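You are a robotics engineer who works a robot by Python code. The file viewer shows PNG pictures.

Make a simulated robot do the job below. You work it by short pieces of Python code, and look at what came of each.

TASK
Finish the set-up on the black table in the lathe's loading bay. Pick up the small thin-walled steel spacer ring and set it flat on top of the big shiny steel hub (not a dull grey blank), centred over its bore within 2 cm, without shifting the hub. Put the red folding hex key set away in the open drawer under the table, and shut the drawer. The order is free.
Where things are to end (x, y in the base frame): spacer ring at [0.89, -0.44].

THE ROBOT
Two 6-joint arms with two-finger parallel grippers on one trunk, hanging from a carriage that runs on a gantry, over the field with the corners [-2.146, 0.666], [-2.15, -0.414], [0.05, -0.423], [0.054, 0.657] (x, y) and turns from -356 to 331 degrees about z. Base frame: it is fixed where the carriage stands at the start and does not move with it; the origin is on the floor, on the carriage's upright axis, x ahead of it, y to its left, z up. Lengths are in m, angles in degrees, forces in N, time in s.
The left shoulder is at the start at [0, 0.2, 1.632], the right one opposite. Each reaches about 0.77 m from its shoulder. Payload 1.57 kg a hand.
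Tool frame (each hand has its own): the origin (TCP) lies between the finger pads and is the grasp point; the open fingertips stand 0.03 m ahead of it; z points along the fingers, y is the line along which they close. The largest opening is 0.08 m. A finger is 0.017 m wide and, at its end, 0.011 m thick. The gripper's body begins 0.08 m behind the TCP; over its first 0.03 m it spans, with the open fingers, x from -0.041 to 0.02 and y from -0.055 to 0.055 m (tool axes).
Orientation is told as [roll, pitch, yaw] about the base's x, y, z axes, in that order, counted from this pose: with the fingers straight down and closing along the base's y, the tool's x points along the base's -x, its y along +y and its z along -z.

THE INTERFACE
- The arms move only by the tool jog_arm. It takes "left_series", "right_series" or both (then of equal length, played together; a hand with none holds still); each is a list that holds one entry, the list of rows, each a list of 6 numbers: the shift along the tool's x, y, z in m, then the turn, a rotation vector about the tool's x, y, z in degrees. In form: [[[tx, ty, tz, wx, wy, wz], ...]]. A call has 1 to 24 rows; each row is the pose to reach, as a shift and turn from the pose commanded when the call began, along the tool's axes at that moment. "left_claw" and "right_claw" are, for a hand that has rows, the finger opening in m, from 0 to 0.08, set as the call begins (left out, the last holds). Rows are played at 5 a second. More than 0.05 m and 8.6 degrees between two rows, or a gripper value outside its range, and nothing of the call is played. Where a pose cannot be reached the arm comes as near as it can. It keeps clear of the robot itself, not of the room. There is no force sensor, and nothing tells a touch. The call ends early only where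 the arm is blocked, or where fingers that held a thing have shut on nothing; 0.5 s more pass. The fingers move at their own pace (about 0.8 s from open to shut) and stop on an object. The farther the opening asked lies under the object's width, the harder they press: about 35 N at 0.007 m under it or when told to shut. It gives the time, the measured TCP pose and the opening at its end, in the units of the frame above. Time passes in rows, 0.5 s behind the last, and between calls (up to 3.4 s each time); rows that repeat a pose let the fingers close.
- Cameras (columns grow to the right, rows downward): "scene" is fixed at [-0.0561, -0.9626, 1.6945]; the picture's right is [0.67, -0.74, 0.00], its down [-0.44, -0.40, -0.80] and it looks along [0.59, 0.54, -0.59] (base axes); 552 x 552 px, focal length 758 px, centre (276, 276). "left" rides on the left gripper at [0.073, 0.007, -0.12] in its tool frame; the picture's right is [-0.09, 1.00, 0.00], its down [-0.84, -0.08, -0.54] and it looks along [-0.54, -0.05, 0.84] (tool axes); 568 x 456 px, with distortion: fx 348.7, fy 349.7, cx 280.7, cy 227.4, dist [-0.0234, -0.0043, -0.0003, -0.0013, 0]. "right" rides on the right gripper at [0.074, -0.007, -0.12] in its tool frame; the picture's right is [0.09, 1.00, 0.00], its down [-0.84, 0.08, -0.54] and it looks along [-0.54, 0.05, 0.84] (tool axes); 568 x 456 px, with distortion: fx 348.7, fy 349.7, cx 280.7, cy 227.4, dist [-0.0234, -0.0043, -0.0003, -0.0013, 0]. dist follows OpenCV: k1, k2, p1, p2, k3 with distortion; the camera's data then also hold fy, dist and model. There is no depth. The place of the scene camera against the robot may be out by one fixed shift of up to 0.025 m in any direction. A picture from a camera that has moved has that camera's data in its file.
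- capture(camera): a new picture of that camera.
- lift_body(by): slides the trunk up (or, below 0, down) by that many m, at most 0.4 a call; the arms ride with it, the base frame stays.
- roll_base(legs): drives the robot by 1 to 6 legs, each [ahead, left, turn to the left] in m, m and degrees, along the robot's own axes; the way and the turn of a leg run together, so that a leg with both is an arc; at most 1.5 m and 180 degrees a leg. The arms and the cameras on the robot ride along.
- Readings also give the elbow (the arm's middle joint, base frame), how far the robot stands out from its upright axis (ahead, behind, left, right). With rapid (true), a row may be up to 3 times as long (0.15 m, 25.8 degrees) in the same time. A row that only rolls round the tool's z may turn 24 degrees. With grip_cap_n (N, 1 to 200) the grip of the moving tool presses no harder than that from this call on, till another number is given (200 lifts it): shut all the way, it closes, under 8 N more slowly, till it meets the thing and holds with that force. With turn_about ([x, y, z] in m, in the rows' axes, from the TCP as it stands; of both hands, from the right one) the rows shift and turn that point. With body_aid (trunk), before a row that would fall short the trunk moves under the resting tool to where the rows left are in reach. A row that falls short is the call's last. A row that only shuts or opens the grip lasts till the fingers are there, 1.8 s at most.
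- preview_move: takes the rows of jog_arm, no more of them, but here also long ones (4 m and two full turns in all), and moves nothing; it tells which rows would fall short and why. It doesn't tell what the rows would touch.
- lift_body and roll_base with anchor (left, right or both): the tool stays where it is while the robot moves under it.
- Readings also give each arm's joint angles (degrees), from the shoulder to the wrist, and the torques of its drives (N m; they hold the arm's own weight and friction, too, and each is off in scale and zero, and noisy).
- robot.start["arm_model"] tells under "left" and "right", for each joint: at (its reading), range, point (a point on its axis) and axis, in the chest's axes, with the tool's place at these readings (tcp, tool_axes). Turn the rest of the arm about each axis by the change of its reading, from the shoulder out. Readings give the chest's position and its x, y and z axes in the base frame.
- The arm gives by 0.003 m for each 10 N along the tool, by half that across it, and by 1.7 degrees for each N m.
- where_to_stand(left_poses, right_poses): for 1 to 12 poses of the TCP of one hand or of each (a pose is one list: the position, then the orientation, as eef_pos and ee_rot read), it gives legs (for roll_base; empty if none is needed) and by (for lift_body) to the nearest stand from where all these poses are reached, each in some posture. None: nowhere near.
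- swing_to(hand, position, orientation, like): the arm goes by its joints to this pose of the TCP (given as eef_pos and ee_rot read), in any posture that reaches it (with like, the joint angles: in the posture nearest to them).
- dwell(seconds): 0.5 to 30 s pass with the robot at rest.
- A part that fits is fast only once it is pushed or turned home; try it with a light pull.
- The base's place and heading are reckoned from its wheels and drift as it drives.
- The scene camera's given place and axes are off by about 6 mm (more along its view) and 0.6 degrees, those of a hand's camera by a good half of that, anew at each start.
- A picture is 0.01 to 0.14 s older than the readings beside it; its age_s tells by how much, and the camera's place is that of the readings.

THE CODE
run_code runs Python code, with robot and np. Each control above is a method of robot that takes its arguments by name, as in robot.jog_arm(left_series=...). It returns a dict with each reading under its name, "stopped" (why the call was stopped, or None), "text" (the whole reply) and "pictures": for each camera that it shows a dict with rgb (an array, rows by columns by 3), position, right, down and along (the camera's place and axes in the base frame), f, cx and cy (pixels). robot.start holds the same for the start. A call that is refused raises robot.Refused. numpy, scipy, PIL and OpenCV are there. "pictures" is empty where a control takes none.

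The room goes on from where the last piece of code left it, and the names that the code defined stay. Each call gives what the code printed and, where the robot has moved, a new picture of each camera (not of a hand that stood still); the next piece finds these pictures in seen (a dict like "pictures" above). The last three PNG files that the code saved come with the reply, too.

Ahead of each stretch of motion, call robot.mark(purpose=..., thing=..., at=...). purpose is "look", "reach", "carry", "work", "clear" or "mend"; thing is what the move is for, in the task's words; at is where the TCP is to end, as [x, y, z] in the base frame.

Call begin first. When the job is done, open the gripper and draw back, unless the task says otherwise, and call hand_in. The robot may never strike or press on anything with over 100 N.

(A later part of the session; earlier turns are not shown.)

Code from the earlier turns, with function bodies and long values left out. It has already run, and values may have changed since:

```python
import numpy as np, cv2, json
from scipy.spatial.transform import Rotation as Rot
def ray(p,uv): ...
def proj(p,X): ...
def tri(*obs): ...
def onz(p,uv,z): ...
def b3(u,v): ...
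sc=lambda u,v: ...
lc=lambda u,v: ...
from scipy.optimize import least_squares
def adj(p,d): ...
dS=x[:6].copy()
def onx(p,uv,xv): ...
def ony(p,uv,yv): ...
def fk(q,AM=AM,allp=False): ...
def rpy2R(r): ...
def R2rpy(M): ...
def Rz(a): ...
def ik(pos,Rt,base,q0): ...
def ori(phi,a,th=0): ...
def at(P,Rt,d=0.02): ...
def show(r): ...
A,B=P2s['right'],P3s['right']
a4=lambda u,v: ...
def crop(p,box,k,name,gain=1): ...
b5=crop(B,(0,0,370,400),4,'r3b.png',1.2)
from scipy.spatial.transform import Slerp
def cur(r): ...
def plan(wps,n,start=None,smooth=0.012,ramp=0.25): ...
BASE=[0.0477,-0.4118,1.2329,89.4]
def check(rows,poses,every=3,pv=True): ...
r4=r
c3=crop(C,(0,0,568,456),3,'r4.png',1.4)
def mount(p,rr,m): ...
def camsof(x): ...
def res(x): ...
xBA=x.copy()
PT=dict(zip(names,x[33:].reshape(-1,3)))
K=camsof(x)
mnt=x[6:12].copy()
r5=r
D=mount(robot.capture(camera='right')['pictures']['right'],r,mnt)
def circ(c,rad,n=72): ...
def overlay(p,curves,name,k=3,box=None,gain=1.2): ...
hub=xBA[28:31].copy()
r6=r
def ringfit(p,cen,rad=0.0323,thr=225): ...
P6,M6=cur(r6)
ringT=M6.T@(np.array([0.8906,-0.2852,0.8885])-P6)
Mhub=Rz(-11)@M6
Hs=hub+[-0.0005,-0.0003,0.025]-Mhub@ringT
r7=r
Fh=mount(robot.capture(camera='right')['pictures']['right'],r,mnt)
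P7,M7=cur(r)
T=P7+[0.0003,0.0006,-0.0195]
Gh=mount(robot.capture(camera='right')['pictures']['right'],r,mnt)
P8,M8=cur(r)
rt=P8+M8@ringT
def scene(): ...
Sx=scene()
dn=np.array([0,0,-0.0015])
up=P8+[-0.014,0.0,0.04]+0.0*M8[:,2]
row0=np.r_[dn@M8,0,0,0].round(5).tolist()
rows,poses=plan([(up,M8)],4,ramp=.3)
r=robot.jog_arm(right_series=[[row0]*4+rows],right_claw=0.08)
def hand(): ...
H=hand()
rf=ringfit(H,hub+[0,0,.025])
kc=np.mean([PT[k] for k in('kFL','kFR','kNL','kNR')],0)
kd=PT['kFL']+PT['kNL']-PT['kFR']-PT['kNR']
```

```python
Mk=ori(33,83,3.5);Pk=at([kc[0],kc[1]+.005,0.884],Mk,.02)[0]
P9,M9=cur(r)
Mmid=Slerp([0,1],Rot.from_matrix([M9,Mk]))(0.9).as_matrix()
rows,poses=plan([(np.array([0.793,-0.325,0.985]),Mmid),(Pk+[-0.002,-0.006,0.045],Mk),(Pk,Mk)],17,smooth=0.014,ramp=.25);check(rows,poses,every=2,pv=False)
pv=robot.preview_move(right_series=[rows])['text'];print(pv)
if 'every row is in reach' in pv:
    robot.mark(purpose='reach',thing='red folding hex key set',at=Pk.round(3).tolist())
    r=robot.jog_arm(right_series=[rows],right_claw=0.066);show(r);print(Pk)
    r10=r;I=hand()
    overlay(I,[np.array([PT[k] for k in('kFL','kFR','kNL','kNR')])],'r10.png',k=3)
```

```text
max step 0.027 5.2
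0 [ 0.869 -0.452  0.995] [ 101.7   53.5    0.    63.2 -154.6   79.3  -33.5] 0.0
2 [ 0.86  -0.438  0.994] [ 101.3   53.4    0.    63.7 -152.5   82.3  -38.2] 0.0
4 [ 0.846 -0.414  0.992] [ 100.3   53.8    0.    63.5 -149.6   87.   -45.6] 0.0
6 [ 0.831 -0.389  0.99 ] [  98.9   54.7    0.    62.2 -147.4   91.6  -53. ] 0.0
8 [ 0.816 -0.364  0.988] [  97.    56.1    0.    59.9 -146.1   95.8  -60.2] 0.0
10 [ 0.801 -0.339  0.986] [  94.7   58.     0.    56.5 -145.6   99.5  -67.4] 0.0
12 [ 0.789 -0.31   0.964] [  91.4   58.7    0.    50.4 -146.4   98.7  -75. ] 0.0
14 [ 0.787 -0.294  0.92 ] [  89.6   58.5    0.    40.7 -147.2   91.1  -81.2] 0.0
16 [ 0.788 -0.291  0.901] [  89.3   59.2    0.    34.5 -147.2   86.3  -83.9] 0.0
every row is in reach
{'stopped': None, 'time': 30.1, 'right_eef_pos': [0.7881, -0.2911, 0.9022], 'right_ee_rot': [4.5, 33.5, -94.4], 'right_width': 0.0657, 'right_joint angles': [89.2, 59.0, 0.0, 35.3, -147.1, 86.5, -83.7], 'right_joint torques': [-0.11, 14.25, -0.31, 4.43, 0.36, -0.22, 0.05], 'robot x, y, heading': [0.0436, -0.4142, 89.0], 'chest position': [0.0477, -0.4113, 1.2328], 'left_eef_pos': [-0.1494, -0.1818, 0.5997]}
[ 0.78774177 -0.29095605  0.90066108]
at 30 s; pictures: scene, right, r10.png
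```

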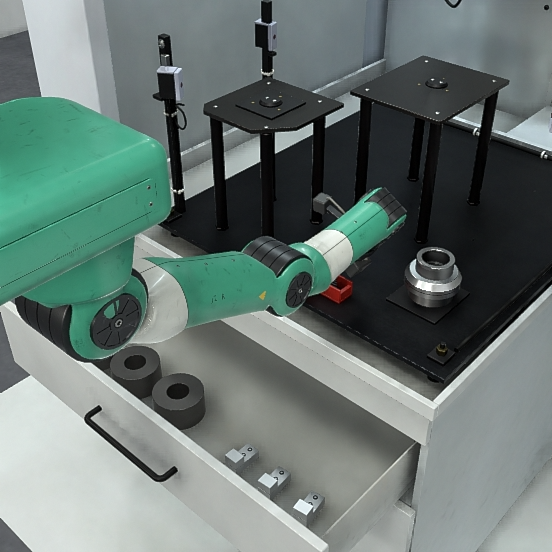

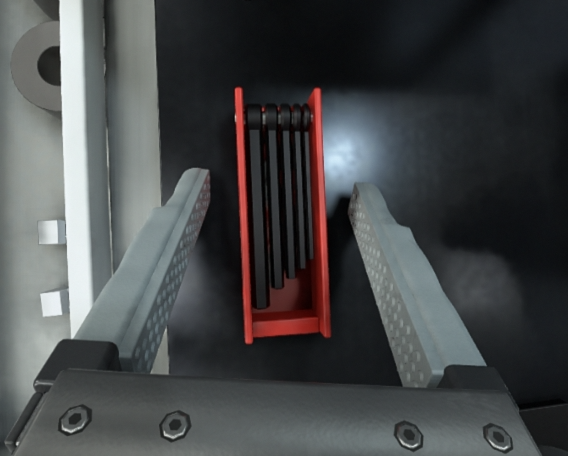

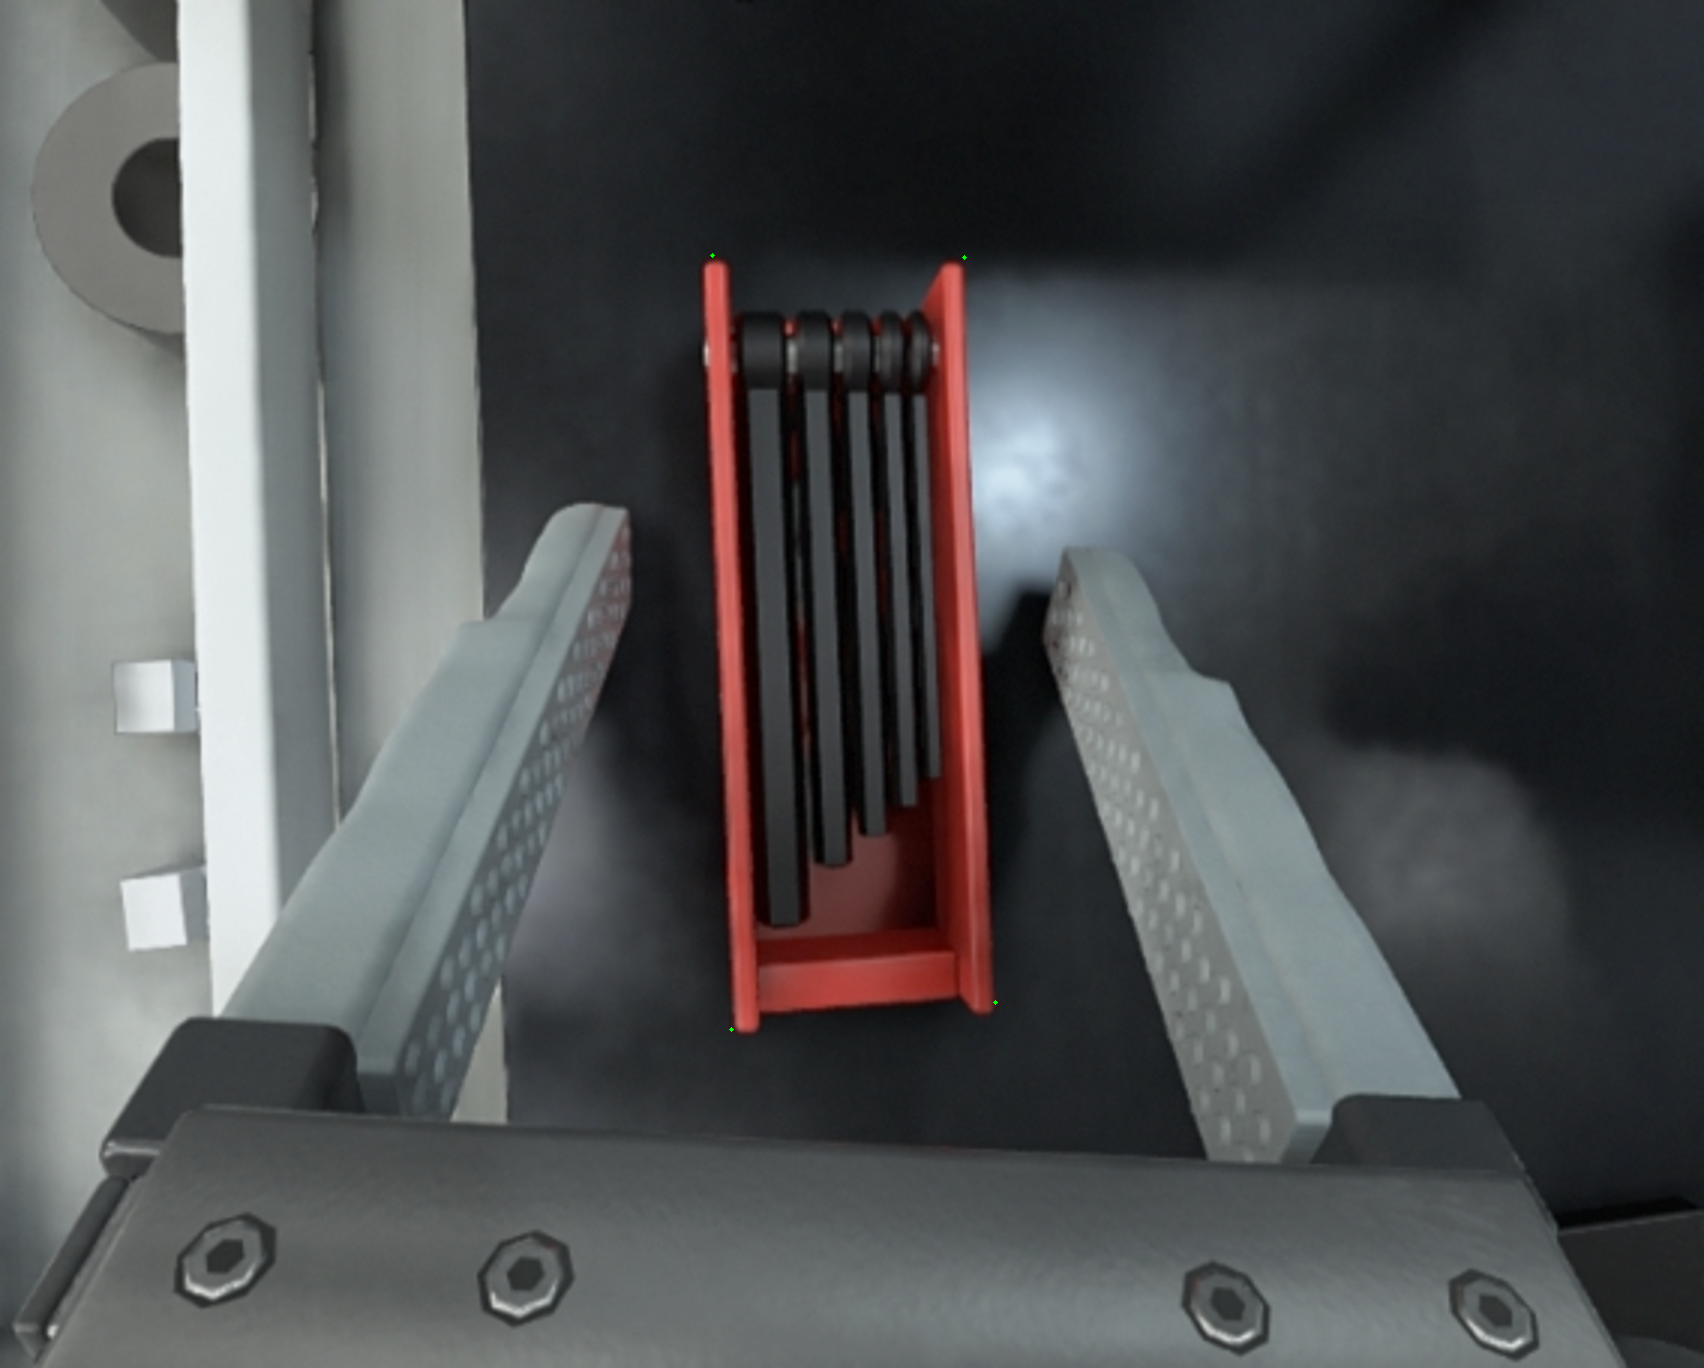

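```python
r=robot.jog_arm(right_series=[[[0]*6]],right_claw=0.0);show(r)
r11=r;J=hand();j5=crop(J,(180,60,380,370),5,'r11.png',1.2)
Sb=K['S']
# blanks: top and bottom circles
def fitcyl(top,bot,c0):
    def f(v):
        o=[]
        for pts,z in((top,v[2]),(bot,v[4])):
            for p,uv in pts: 
                oo,d=ray(p,uv);Y=oo+d*(z-oo[2])/d[2];o.append(np.linalg.norm(Y[:2]-v[:2])-v[3])
        return o
    so=least_squares(f,np.r_[c0,.05,.585]);return so.x.round(4),np.abs(so.fun).max().round(4)
s8=lambda u,v:(140+(u+.5)/8-.5,360+(v+.5)/8-.5)
print('blank1',fitcyl([(Sb,s8(*p)) for p in[(96,270),(320,104),(512,235),(290,400)]]+[(K['A'],a4(*p)) for p in[(213,1055),(135,1146),(130,976)]]+[(I,c3(*p)) for p in[(32,200),(165,62),(75,100),(80,297)]],
   [(Sb,s8(*p)) for p in[(340,557),(430,535),(500,470)]],PT['bl1']))
for n,top,bot in(('bl2',[(219,765),(380,622),(517,740),(360,881)],[(400,926),(450,920),(551,800)]),('bl3',[(66,500),(215,372),(352,478),(195,601)],[(240,669),(398,560),(380,610)])):
    c=PT[n];rad=np.mean([np.linalg.norm(onz(K['B'],b5(*p),c[2])[:2]-c[:2]) for p in top])
    print(n,rad,[(z,[round(float(np.linalg.norm(onz(K['B'],b5(*p),z)[:2]-c[:2])-rad),4) for p in bot]) for z in(.575,.58,.585,.59)])
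# edges along y seen in two views -> (x,z) at given y
def line2(obs,yv):
    Am=[];bm=[]
    for p,u1,u2 in obs:
        o,d1=ray(p,u1);_,d2=ray(p,u2);n=np.cross(d1,d2);n/=np.linalg.norm(n);Am.append([n[0],n[2]]);bm.append(n@o-n[1]*yv)
    return np.linalg.lstsq(np.array(Am),np.array(bm),rcond=None)[0].round(4)
print('apron lower edge',line2([(Sb,s8(1165,2),s8(1598,268)),(K['B'],b5(525,252),b5(1350,1533))],-0.25))
print('rim top outer',line2([(I,c3(180,10),c3(213,1010)),(K['B'],b5(885,750),b5(1395,1533))],-0.25))
print('jaw3 corners',[onz(K['B'],b5(*p),.604) for p in[(858,1427),(897,1493)]],[onz(K['A'],a4(*p),.61) for p in[(305,1277),(328,1313),(219,1339),(243,1375)]])
print('jaw3 top',tri((I,c3(113,662)),(Sb,s8(683,765)),(K['A'],a4(219,1339))),tri((I,c3(117,731)),(Sb,s8(764,820)),(K['A'],a4(243,1375))))
crop(A,(0,140,220,380),6,'a_dr.png')
```

```text
{'stopped': None, 'time': 30.8, 'right_eef_pos': [0.7881, -0.2912, 0.902], 'right_ee_rot': [4.5, 33.6, -94.5], 'right_width': 0.0357, 'right_joint angles': [89.2, 59.1, 0.0, 35.0, -147.0, 86.4, -83.8], 'right_joint torques': [0.08, 13.93, -0.2, 4.71, 0.54, -0.01, 0.05], 'robot x, y, heading': [0.0436, -0.4142, 89.0], 'chest position': [0.0477, -0.4114, 1.2328], 'left_eef_pos': [-0.1494, -0.1818, 0.5997]}
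blank1 (array([ 0.5826, -0.1058,  0.6378,  0.05  ,  0.5824]), np.float64(0.0016))
bl2 0.04939869555996341 [(0.575, [-0.0032, -0.004, -0.0017]), (0.58, [-0.0018, -0.002, -0.0007]), (0.585, [-0.0004, -0.0001, 0.0002]), (0.59, [0.0011, 0.0018, 0.0013])]
bl3 0.04910614927549569 [(0.575, [-0.0036, -0.0016, -0.0037]), (0.58, [-0.0014, -0.0002, -0.001]), (0.585, [0.0008, 0.0014, 0.0018]), (0.59, [0.0032, 0.0032, 0.0047])]
apron lower edge [0.7011 0.7439]
rim top outer [0.6855 0.8537]
jaw3 corners [array([ 0.6047, -0.2724,  0.604 ]), array([ 0.6048, -0.2983,  0.604 ])] [array([ 0.6051, -0.2724,  0.61  ]), array([ 0.606 , -0.2981,  0.61  ]), array([ 0.5447, -0.2745,  0.61  ]), array([ 0.5462, -0.3   ,  0.61  ])]
jaw3 top (array([ 0.5447, -0.2736,  0.6174]), [0.0008, 0.0004, 0.001]) (array([ 0.5457, -0.2991,  0.6184]), [0.0005, 0.0009, 0.0013])
at 31 s; pictures: scene, right, r11.png, a_dr.png
```

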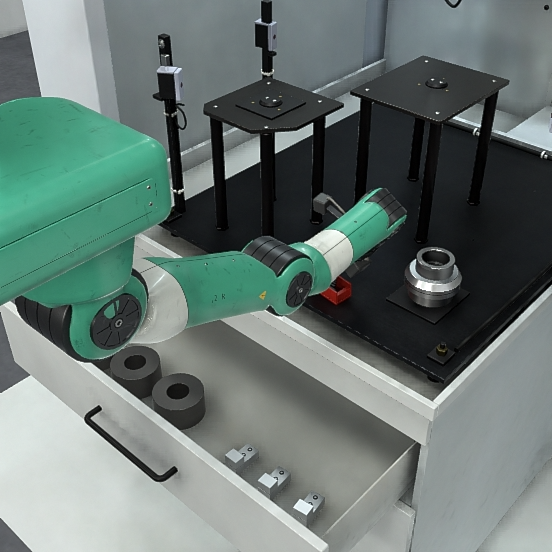

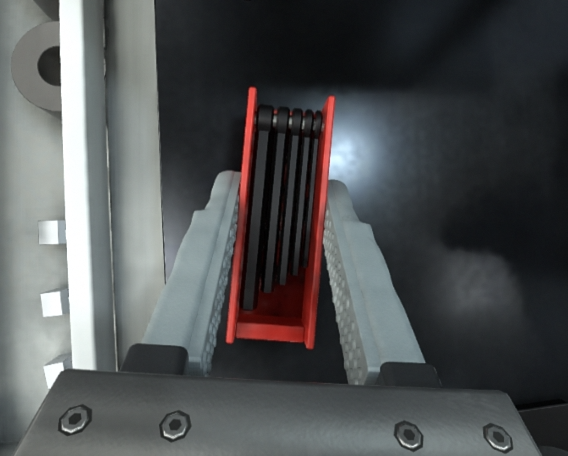

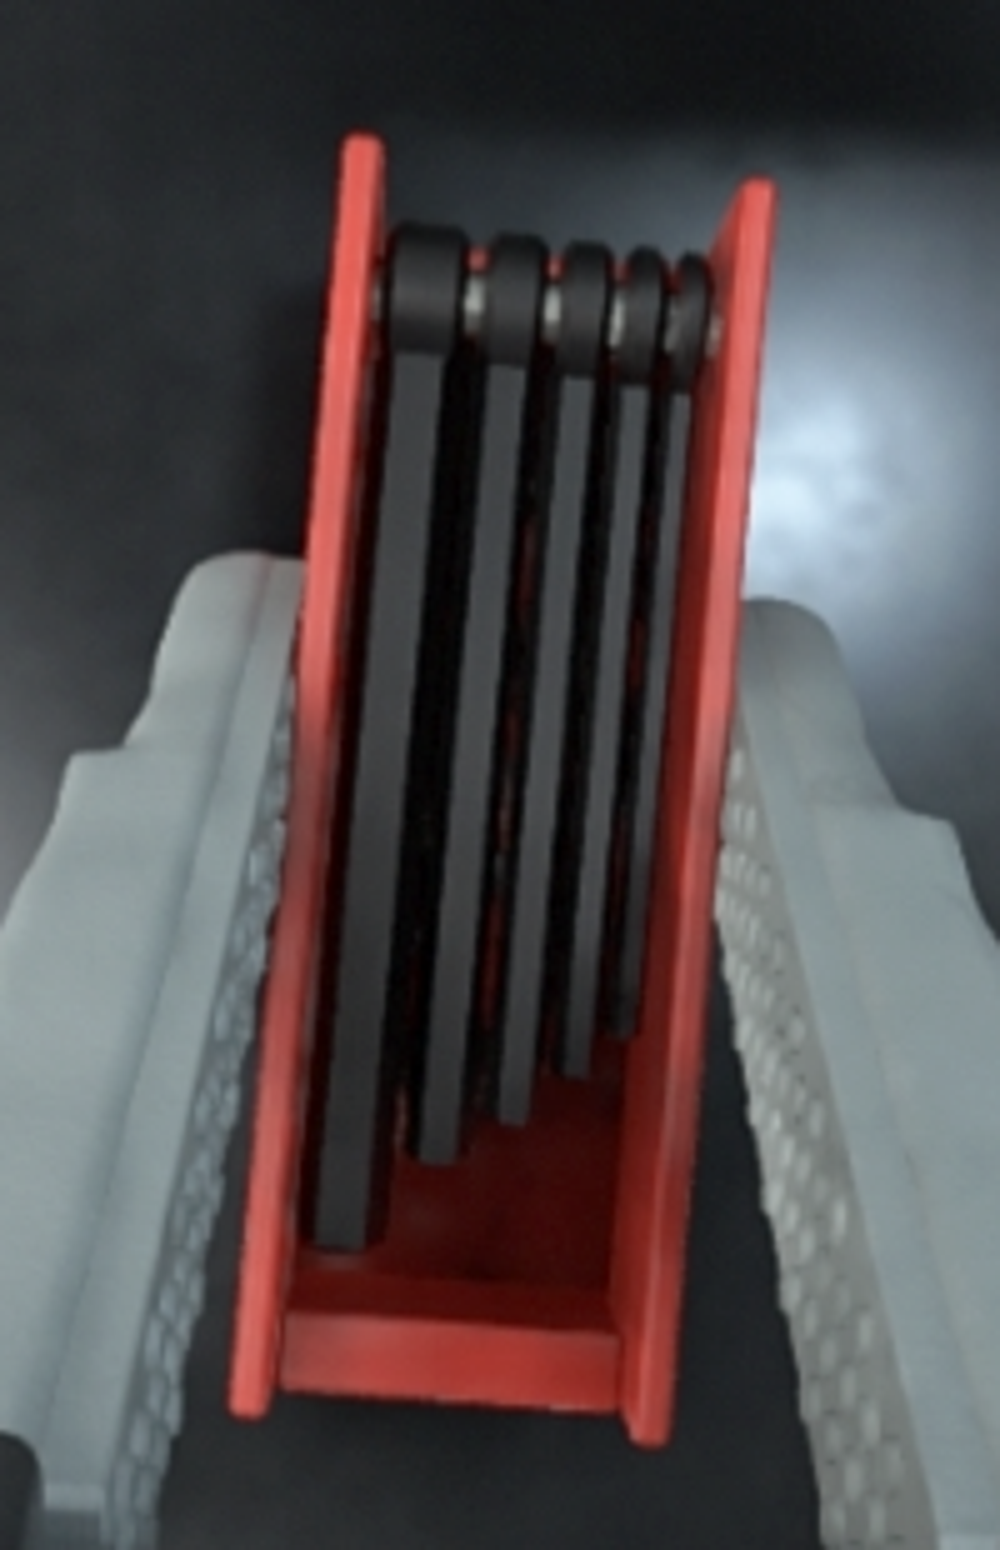

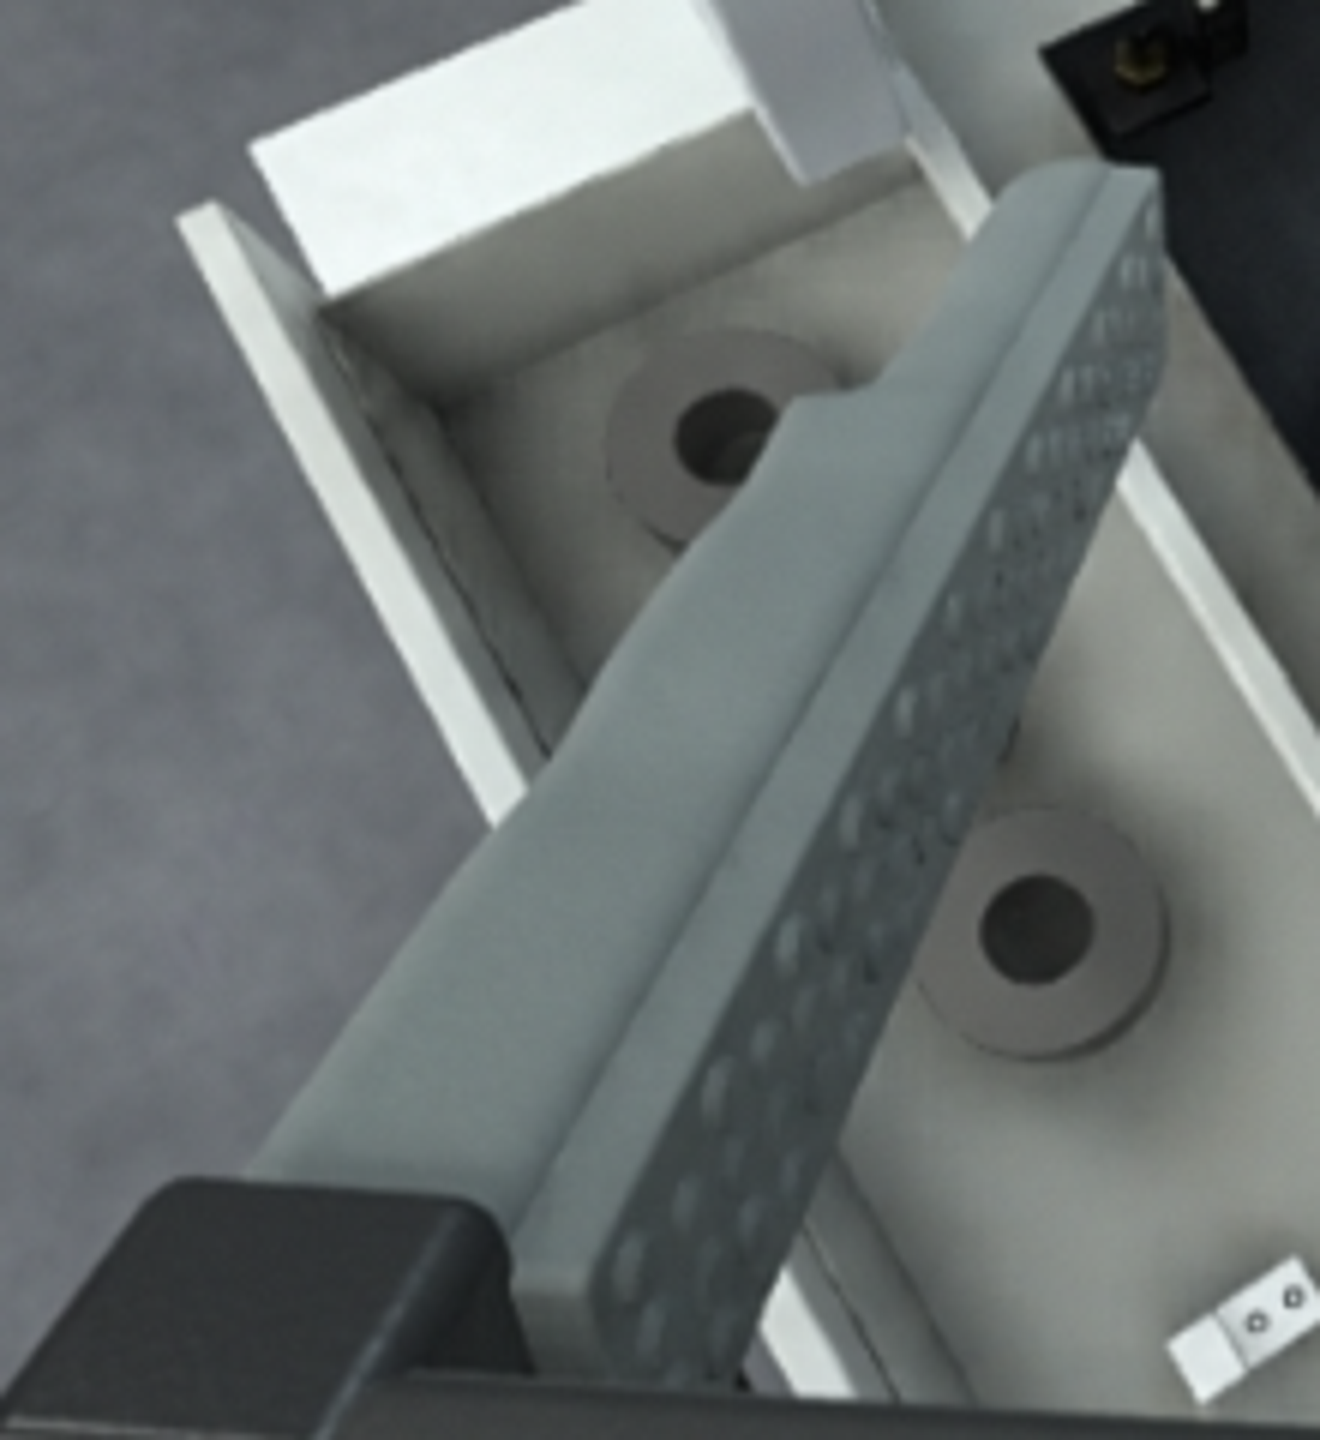

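```python
P11,M11=cur(r11)
loc=np.array([[.053,.0183,0],[.053,-.0183,0],[-.053,.0183,0],[-.053,-.0183,0]])
uvs=[j5(344,131),j5(777,179),j5(227,1416),j5(669,1448)]
def f(v):
    Mo=Rot.from_euler('xyz',v[3:],degrees=True).as_matrix()
    return np.r_[(proj(J,v[:3]+loc@Mo.T)-uvs).ravel()/.5,(v[4])/.5,(Mo[:,2]@M11[:,1])/.01]
so=least_squares(f,np.r_[kc,0,0,83]);print(so.x.round(4),so.fun.round(1))
Mo=Rot.from_euler('xyz',so.x[3:],degrees=True).as_matrix()
keyR=M11.T@Mo;keyT=M11.T@(so.x[:3]-P11);kh=0.0295
box=np.r_[loc,loc-[0,0,kh]]@keyR.T+keyT
print('lowest key corner now',(P11+box@M11.T)[:,2].min())
Md=Rz(45)@keyR.T;Pd=np.array([0.628,-0.202,0.583+kh])-Md@keyT;print(Pd,R2rpy(Md))
handpts=np.array([[x,y,z] for x in(-.041,.02) for y in(-.055,.055) for z in(-.08,-.11)]+[[x,y,z] for x in(.06,.1) for y in(-.03,.015) for z in(-.105,-.15)]+[[.055*np.cos(t),.055*np.sin(t),z] for t in np.arange(0,6.3,.5) for z in(-.13,-.16,-.19,-.225)])
def clear(poses):
    for i,(P,M) in enumerate(poses):
        kb=P+box@M.T;hp=P+handpts@M.T;al=np.r_[kb,hp]
        drim=np.hypot(np.maximum(.686-al[:,0],0),np.maximum(al[:,2]-.855,0)).min()
        dfr=np.hypot(np.maximum(al[:,0]-.465,0),np.maximum(al[:,2]-.745,0)).min()
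        print(i,'rim %.3f front %.3f keylow %.3f'%(drim,dfr,kb[:,2].min()),end=' | ')
wps=[(P11+[-0.008,0,0.042],M11),(np.array([0.615,-0.235,0.935]),ori(38,52)),(np.array([0.60,-0.22,0.84]),ori(35,46)),(Pd+[-0.006,-0.001,0.09],Md),(Pd+[0,0,0.025],Md)]
rows,poses=plan(wps,21,smooth=0.018,ramp=.22);check(rows,poses,every=2);clear(poses)
```

```text
[ 0.7886 -0.2879  0.8946 -3.7435  0.0942 82.4326] [-0.5  0.1  0.5  0.2 -0.1 -0.   0.1 -0.2  0.2  0. ]
lowest key corner now 0.8638714576133552
[ 0.62597678 -0.20464117  0.61989141] [ 5.56331763e-03  3.38130382e+01 -1.34430737e+02]
max step 0.03 5.2
0 [ 0.787 -0.291  0.908] [  89.4   58.1    0.    38.5 -147.1   88.5  -82.6] 0.0
2 [ 0.777 -0.29   0.934] [  89.2   54.5    0.    52.4 -146.8   96.7  -76. ] 0.0
4 [ 0.733 -0.275  0.941] [  87.2   41.3    0.    81.  -146.5  104.7  -59. ] 0.0
6 [ 0.678 -0.256  0.938] [  83.3   28.6    0.   104.5 -149.   107.5  -42. ] 0.0
8 [ 0.626 -0.238  0.932] [  77.1   17.8    0.   121.2 -155.1  107.2  -27.4] 0.0
10 [ 0.607 -0.227  0.885] [  71.9    9.7    0.   120.4 -161.8   97.6  -23.6] 0.0
11 [ 0.603 -0.223  0.856] [  70.     6.8    0.   116.8 -164.    91.3  -22.8] 0.6
12 [ 0.603 -0.219  0.826] [  69.4    5.2    0.   111.4 -164.    84.7  -23.4] 2.7
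13 [ 0.607 -0.215  0.797] [  69.     4.7    0.   104.7 -164.    77.9  -24.8] 3.0
14 [ 0.611 -0.212  0.767] [  68.5    5.1    0.    97.2 -164.    71.1  -26.3] 2.8
15 [ 0.616 -0.209  0.738] [  68.     6.2    0.    88.9 -164.    64.2  -27.5] 2.2
16 [ 0.62  -0.206  0.708] [  67.3    7.9    0.    79.8 -164.    57.   -28.7] 1.1
18 [ 0.624 -0.205  0.664] [  67.    11.7    0.    63.4 -162.    45.   -32.5] 0.0
20 [ 0.626 -0.205  0.645] [  67.    14.3    0.    54.5 -159.6   39.   -35.7] 0.0
right hand would fall short: row 13, 14, 15 (row 13: joint 4 at its end (1 is at the shoulder); short by 0.01 m and 1.0 degrees; another posture of the arm reaches the last pose; with body_aid the robot looks for a place from which the rows are in reach)
0 rim 0.015 front 0.324 keylow 0.870 | 1 rim 0.027 front 0.326 keylow 0.882 | 2 rim 0.041 front 0.326 keylow 0.896 | 3 rim 0.048 front 0.312 keylow 0.903 | 4 rim 0.047 front 0.285 keylow 0.902 | 5 rim 0.047 front 0.259 keylow 0.901 | 6 rim 0.046 front 0.234 keylow 0.899 | 7 rim 0.049 front 0.210 keylow 0.897 | 8 rim 0.045 front 0.188 keylow 0.892 | 9 rim 0.034 front 0.165 keylow 0.874 | 10 rim 0.027 front 0.140 keylow 0.846 | 11 rim 0.031 front 0.116 keylow 0.817 | 12 rim 0.031 front 0.100 keylow 0.789 | 13 rim 0.027 front 0.095 keylow 0.759 | 14 rim 0.022 front 0.083 keylow 0.730 | 15 rim 0.018 front 0.067 keylow 0.701 | 16 rim 0.014 front 0.058 keylow 0.671 | 17 rim 0.011 front 0.052 keylow 0.646 | 18 rim 0.009 front 0.053 keylow 0.627 | 19 rim 0.008 front 0.051 keylow 0.614 | 20 rim 0.008 front 0.050 keylow 0.608 |
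at 31 s; pictures: scene
```

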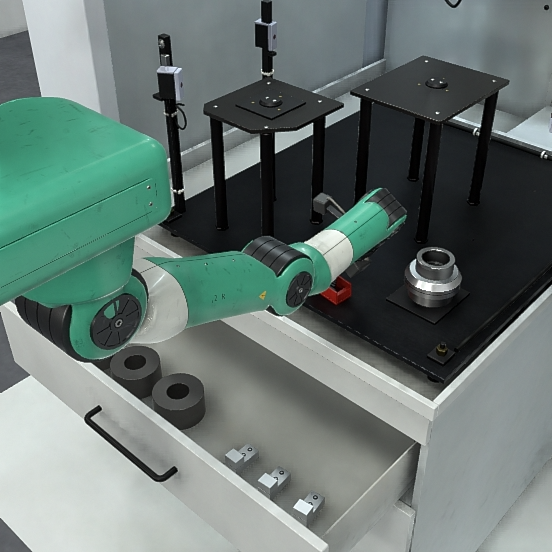

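```python
Md=Rz(47)@keyR.T;Pd=np.array([0.629,-0.202,0.583+kh])-Md@keyT
wps=[(P11+[-0.008,0,0.042],M11),(np.array([0.612,-0.25,0.935]),ori(40,60)),(np.array([0.60,-0.24,0.84]),ori(36,56)),(Pd+[-0.008,-0.008,0.09],Rz(4)@Md),(Pd+[0,0,0.025],Md)]
rows,poses=plan(wps,21,smooth=0.018,ramp=.22);check(rows,poses,every=2,pv=False);clear(poses)
pv=robot.preview_move(right_series=[rows])['text'];print(pv)
if 'every row is in reach' in pv:
    robot.mark(purpose='carry',thing='red folding hex key set',at=Pd.round(3).tolist())
    r=robot.jog_arm(right_series=[rows]);show(r);print(Pd)
    r12=r;Lh=hand();P12,M12=cur(r)
    foot=(Pd+box@Md.T)[4:]
    l3=overlay(Lh,[circ([.5826,-.1058,.638],.05),circ([.5826,-.1058,.583],.05),foot,np.array([[.5447,-.2736,.6174],[.5457,-.2991,.6184],PT['j3']]),(P12+box@M12.T)[:4]],'r12.png',k=3)
```

```text
max step 0.03 4.1
0 [ 0.787 -0.291  0.908] [  89.4   58.1    0.    38.5 -147.    88.5  -82.6] 0.0
2 [ 0.777 -0.29   0.934] [  89.3   54.6    0.    52.1 -146.7   96.6  -76.4] 0.0
4 [ 0.731 -0.279  0.941] [  88.2   41.6    0.    80.1 -145.   105.3  -61.5] 0.0
6 [ 0.674 -0.265  0.938] [  86.    28.6    0.   103.5 -144.8  108.7  -46.9] 0.0
8 [ 0.62  -0.252  0.93 ] [  82.4   17.2    0.   120.1 -147.4  108.2  -35.5] 0.0
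10 [ 0.605 -0.244  0.88 ] [  78.8    9.6    0.   118.4 -153.    99.2  -35.8] 0.0
12 [ 0.603 -0.236  0.822] [  75.5    5.6    0.   109.7 -157.2   87.2  -36.9] 0.0
14 [ 0.611 -0.224  0.765] [  72.6    5.7    0.    95.9 -159.2   73.6  -37.6] 0.0
16 [ 0.619 -0.213  0.707] [  70.     8.5    0.    78.8 -159.9   59.1  -37.9] 0.0
18 [ 0.625 -0.207  0.663] [  68.5   12.4    0.    62.4 -158.9   46.1  -38.6] 0.0
20 [ 0.627 -0.205  0.645] [  67.8   15.1    0.    53.4 -157.5   39.6  -39.7] 0.0
0 rim 0.015 front 0.324 keylow 0.870 | 1 rim 0.027 front 0.326 keylow 0.882 | 2 rim 0.041 front 0.326 keylow 0.896 | 3 rim 0.048 front 0.312 keylow 0.903 | 4 rim 0.047 front 0.285 keylow 0.902 | 5 rim 0.046 front 0.258 keylow 0.900 | 6 rim 0.045 front 0.232 keylow 0.897 | 7 rim 0.050 front 0.208 keylow 0.895 | 8 rim 0.049 front 0.185 keylow 0.889 | 9 rim 0.038 front 0.161 keylow 0.868 | 10 rim 0.034 front 0.137 keylow 0.840 | 11 rim 0.037 front 0.116 keylow 0.812 | 12 rim 0.035 front 0.102 keylow 0.784 | 13 rim 0.031 front 0.098 keylow 0.755 | 14 rim 0.026 front 0.083 keylow 0.727 | 15 rim 0.022 front 0.068 keylow 0.698 | 16 rim 0.017 front 0.060 keylow 0.670 | 17 rim 0.013 front 0.054 keylow 0.645 | 18 rim 0.010 front 0.056 keylow 0.626 | 19 rim 0.008 front 0.054 keylow 0.614 | 20 rim 0.007 front 0.053 keylow 0.608 | every row is in reach
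{'stopped': None, 'time': 35.6, 'right_eef_pos': [0.6267, -0.2049, 0.6445], 'right_ee_rot': [-0.3, 33.5, -132.5], 'right_width': 0.0356, 'right_joint angles': [67.6, 15.1, 0.0, 53.6, -158.0, 40.1, -38.9], 'right_joint torques': [-0.2, 9.31, -0.11, 5.08, 0.26, -0.68, 0.07], 'robot x, y, heading': [0.0436, -0.4142, 89.0], 'chest position': [0.0476, -0.4114, 1.2328], 'left_eef_pos': [-0.1495, -0.1818, 0.5997]}
[ 0.62707019 -0.20471017  0.61989141]
at 36 s; pictures: scene, right, r12.png
```

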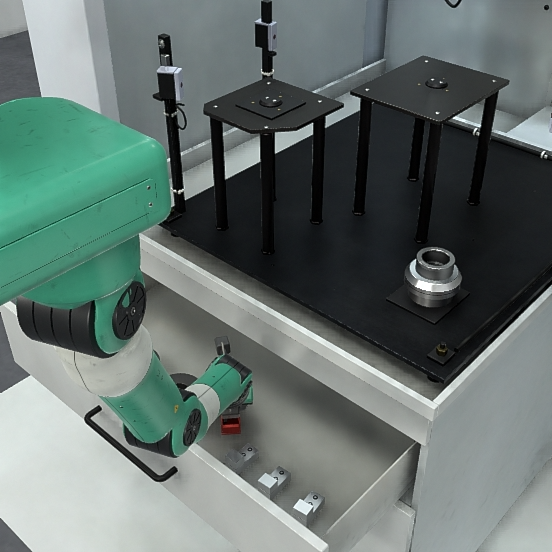

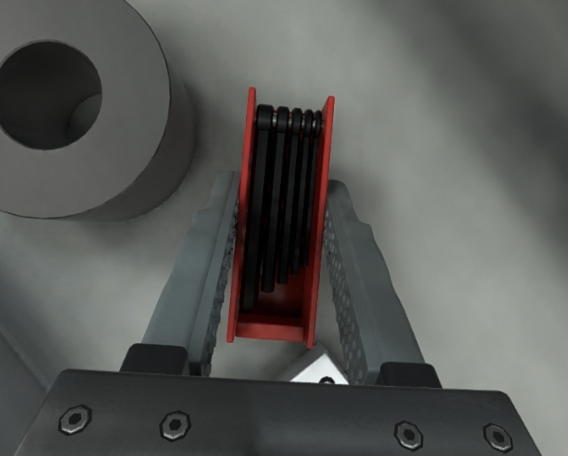

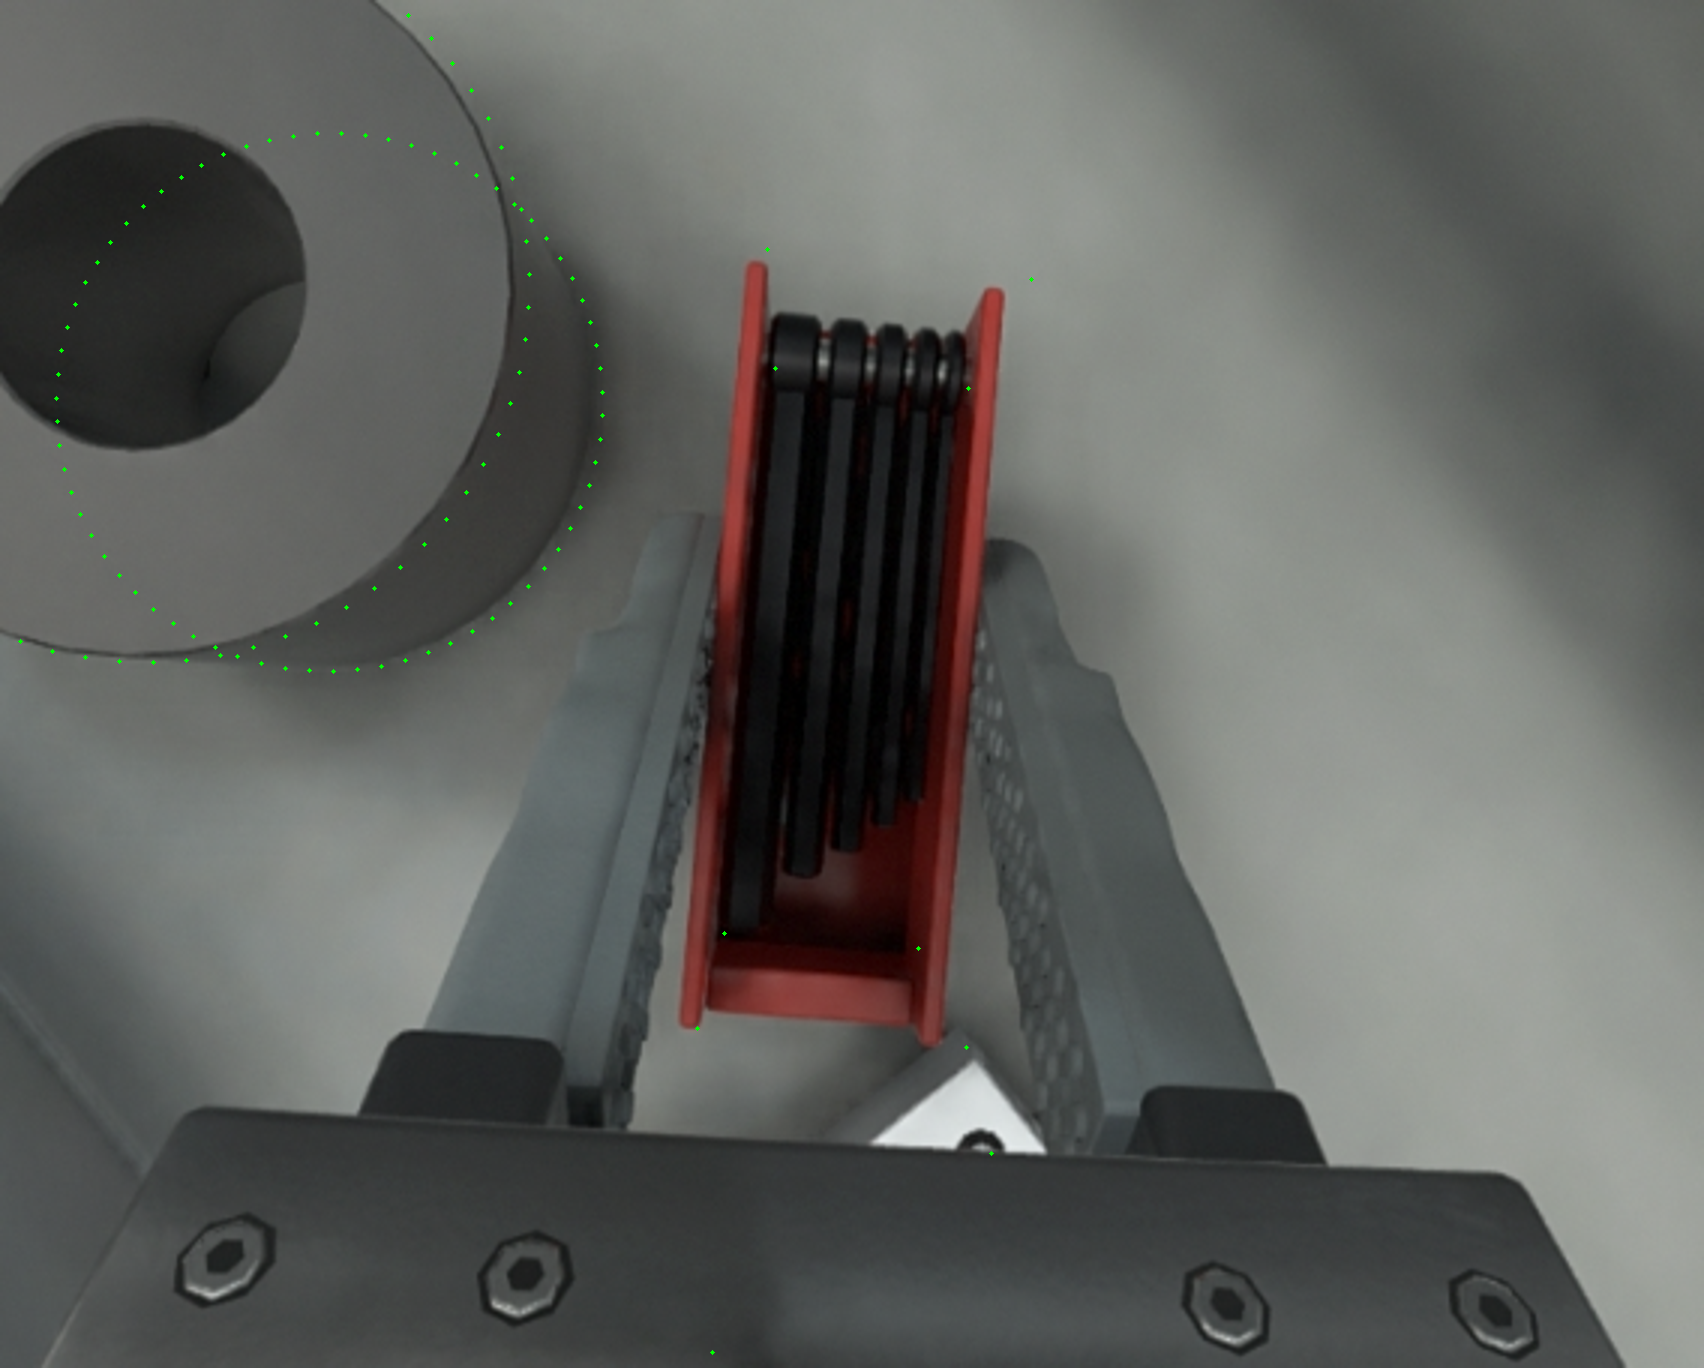

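```python
for nm,p,rr in(('C',K['C'],r4),('D',D,r5),('F',Fh,r7),('I',I,r10),('J',J,r11),('L',Lh,r12)):
    P,M=cur(rr);print(nm,(M.T@(p['position']-P)).round(4),(M.T@p['along']).round(4),(M.T@p['right']).round(4))
cc=robot.capture(camera='right');print({k:v for k,v in cc.items() if k not in('pictures',)})
print('blank',fitcyl([(Lh,l3(*p)) for p in[(375,2),(470,120),(512,280),(470,462),(380,570),(250,637),(130,655),(10,636)]]+[(Sb,s8(*p)) for p in[(96,270),(320,104),(512,235),(290,400)]]+[(I,c3(*p)) for p in[(32,200),(165,62),(75,100),(80,297)]],
   [(Lh,l3(*p)) for p in[(588,380),(575,480),(520,580),(440,640),(350,664)]],PT['bl1']))
def f(v):
    o=[]
    for pts,z in(([(375,2),(470,120),(512,280),(470,462),(380,570),(250,637),(130,655),(10,636)],v[2]),([(588,380),(575,480),(520,580),(440,640),(350,664)],v[3])):
        for uv in pts:
            oo,d=ray(Lh,l3(*uv));Y=oo+d*(z-oo[2])/d[2];o.append(np.linalg.norm(Y[:2]-v[:2])-.0497)
    return o
print(least_squares(f,[.58,-.1,.638,.583]).x)
```

```text
C [ 0.0733 -0.007  -0.1145] [-0.541   0.0516  0.8393] [ 9.390e-02  9.956e-01 -8.000e-04]
D [ 0.0715 -0.0079 -0.1152] [-0.541   0.0511  0.8395] [0.0964 0.9954 0.0015]
F [ 0.071  -0.0083 -0.1139] [-0.5419  0.049   0.8391] [0.0955 0.9954 0.0035]
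I [ 0.0735 -0.0076 -0.115 ] [-0.5425  0.0517  0.8385] [ 0.0935  0.9957 -0.001 ]
J [ 0.0734 -0.0075 -0.115 ] [-0.5427  0.0507  0.8384] [9.390e-02 9.956e-01 5.000e-04]
L [ 0.0713 -0.0108 -0.1143] [-0.54    0.0534  0.84  ] [ 0.0951  0.9955 -0.0021]
{'stopped': None, 'text': 'taken', 'taken': ''}
blank (array([ 0.5819, -0.1058,  0.6385,  0.049 ,  0.5872]), np.float64(0.0015))
[ 0.58111623 -0.10405521  0.6365453   0.58226163]
at 36 s; pictures: none, as the robot has not moved
```

```python
T=P12+[0,0.001,-0.0255]
rows,poses=plan([(T,M12)],5,ramp=.4);check(rows,poses,pv=False)
r=robot.jog_arm(right_series=[rows]);show(r);print(T)
r13=r;Mh=hand()
m3=overlay(Mh,[circ([.5811,-.1041,.6365],.0497),circ([.5811,-.1041,.5823],.0497)],'r13.png',k=3,gain=1.4)
Sx=scene();crop(Sx,(190,360,290,480),12,'s13.png',1.3)
```

```text
max step 0.008 0.0
0 [ 0.627 -0.205  0.642] [  67.9   15.7    0.    51.8 -157.    39.2  -40.4] 0.0
3 [ 0.627 -0.204  0.622] [  67.8   20.     0.    38.7 -151.7   31.2  -46.8] 0.0
4 [ 0.627 -0.204  0.619] [  67.8   20.8    0.    36.4 -150.5   29.9  -48.1] 0.0
{'stopped': None, 'time': 37.1, 'right_eef_pos': [0.6254, -0.2031, 0.6194], 'right_ee_rot': [-0.3, 33.5, -132.5], 'right_width': 0.0356, 'right_joint angles': [67.4, 20.4, 0.0, 37.6, -151.6, 30.3, -46.6], 'right_joint torques': [0.26, 10.19, -0.19, 4.64, 0.3, -0.61, 0.0], 'robot x, y, heading': [0.0436, -0.4142, 89.0], 'chest position': [0.0475, -0.4114, 1.2328], 'left_eef_pos': [-0.1496, -0.1819, 0.5997]}
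[ 0.6267 -0.2039  0.619 ]
at 37 s; pictures: scene, right, r13.png, s13.png
```

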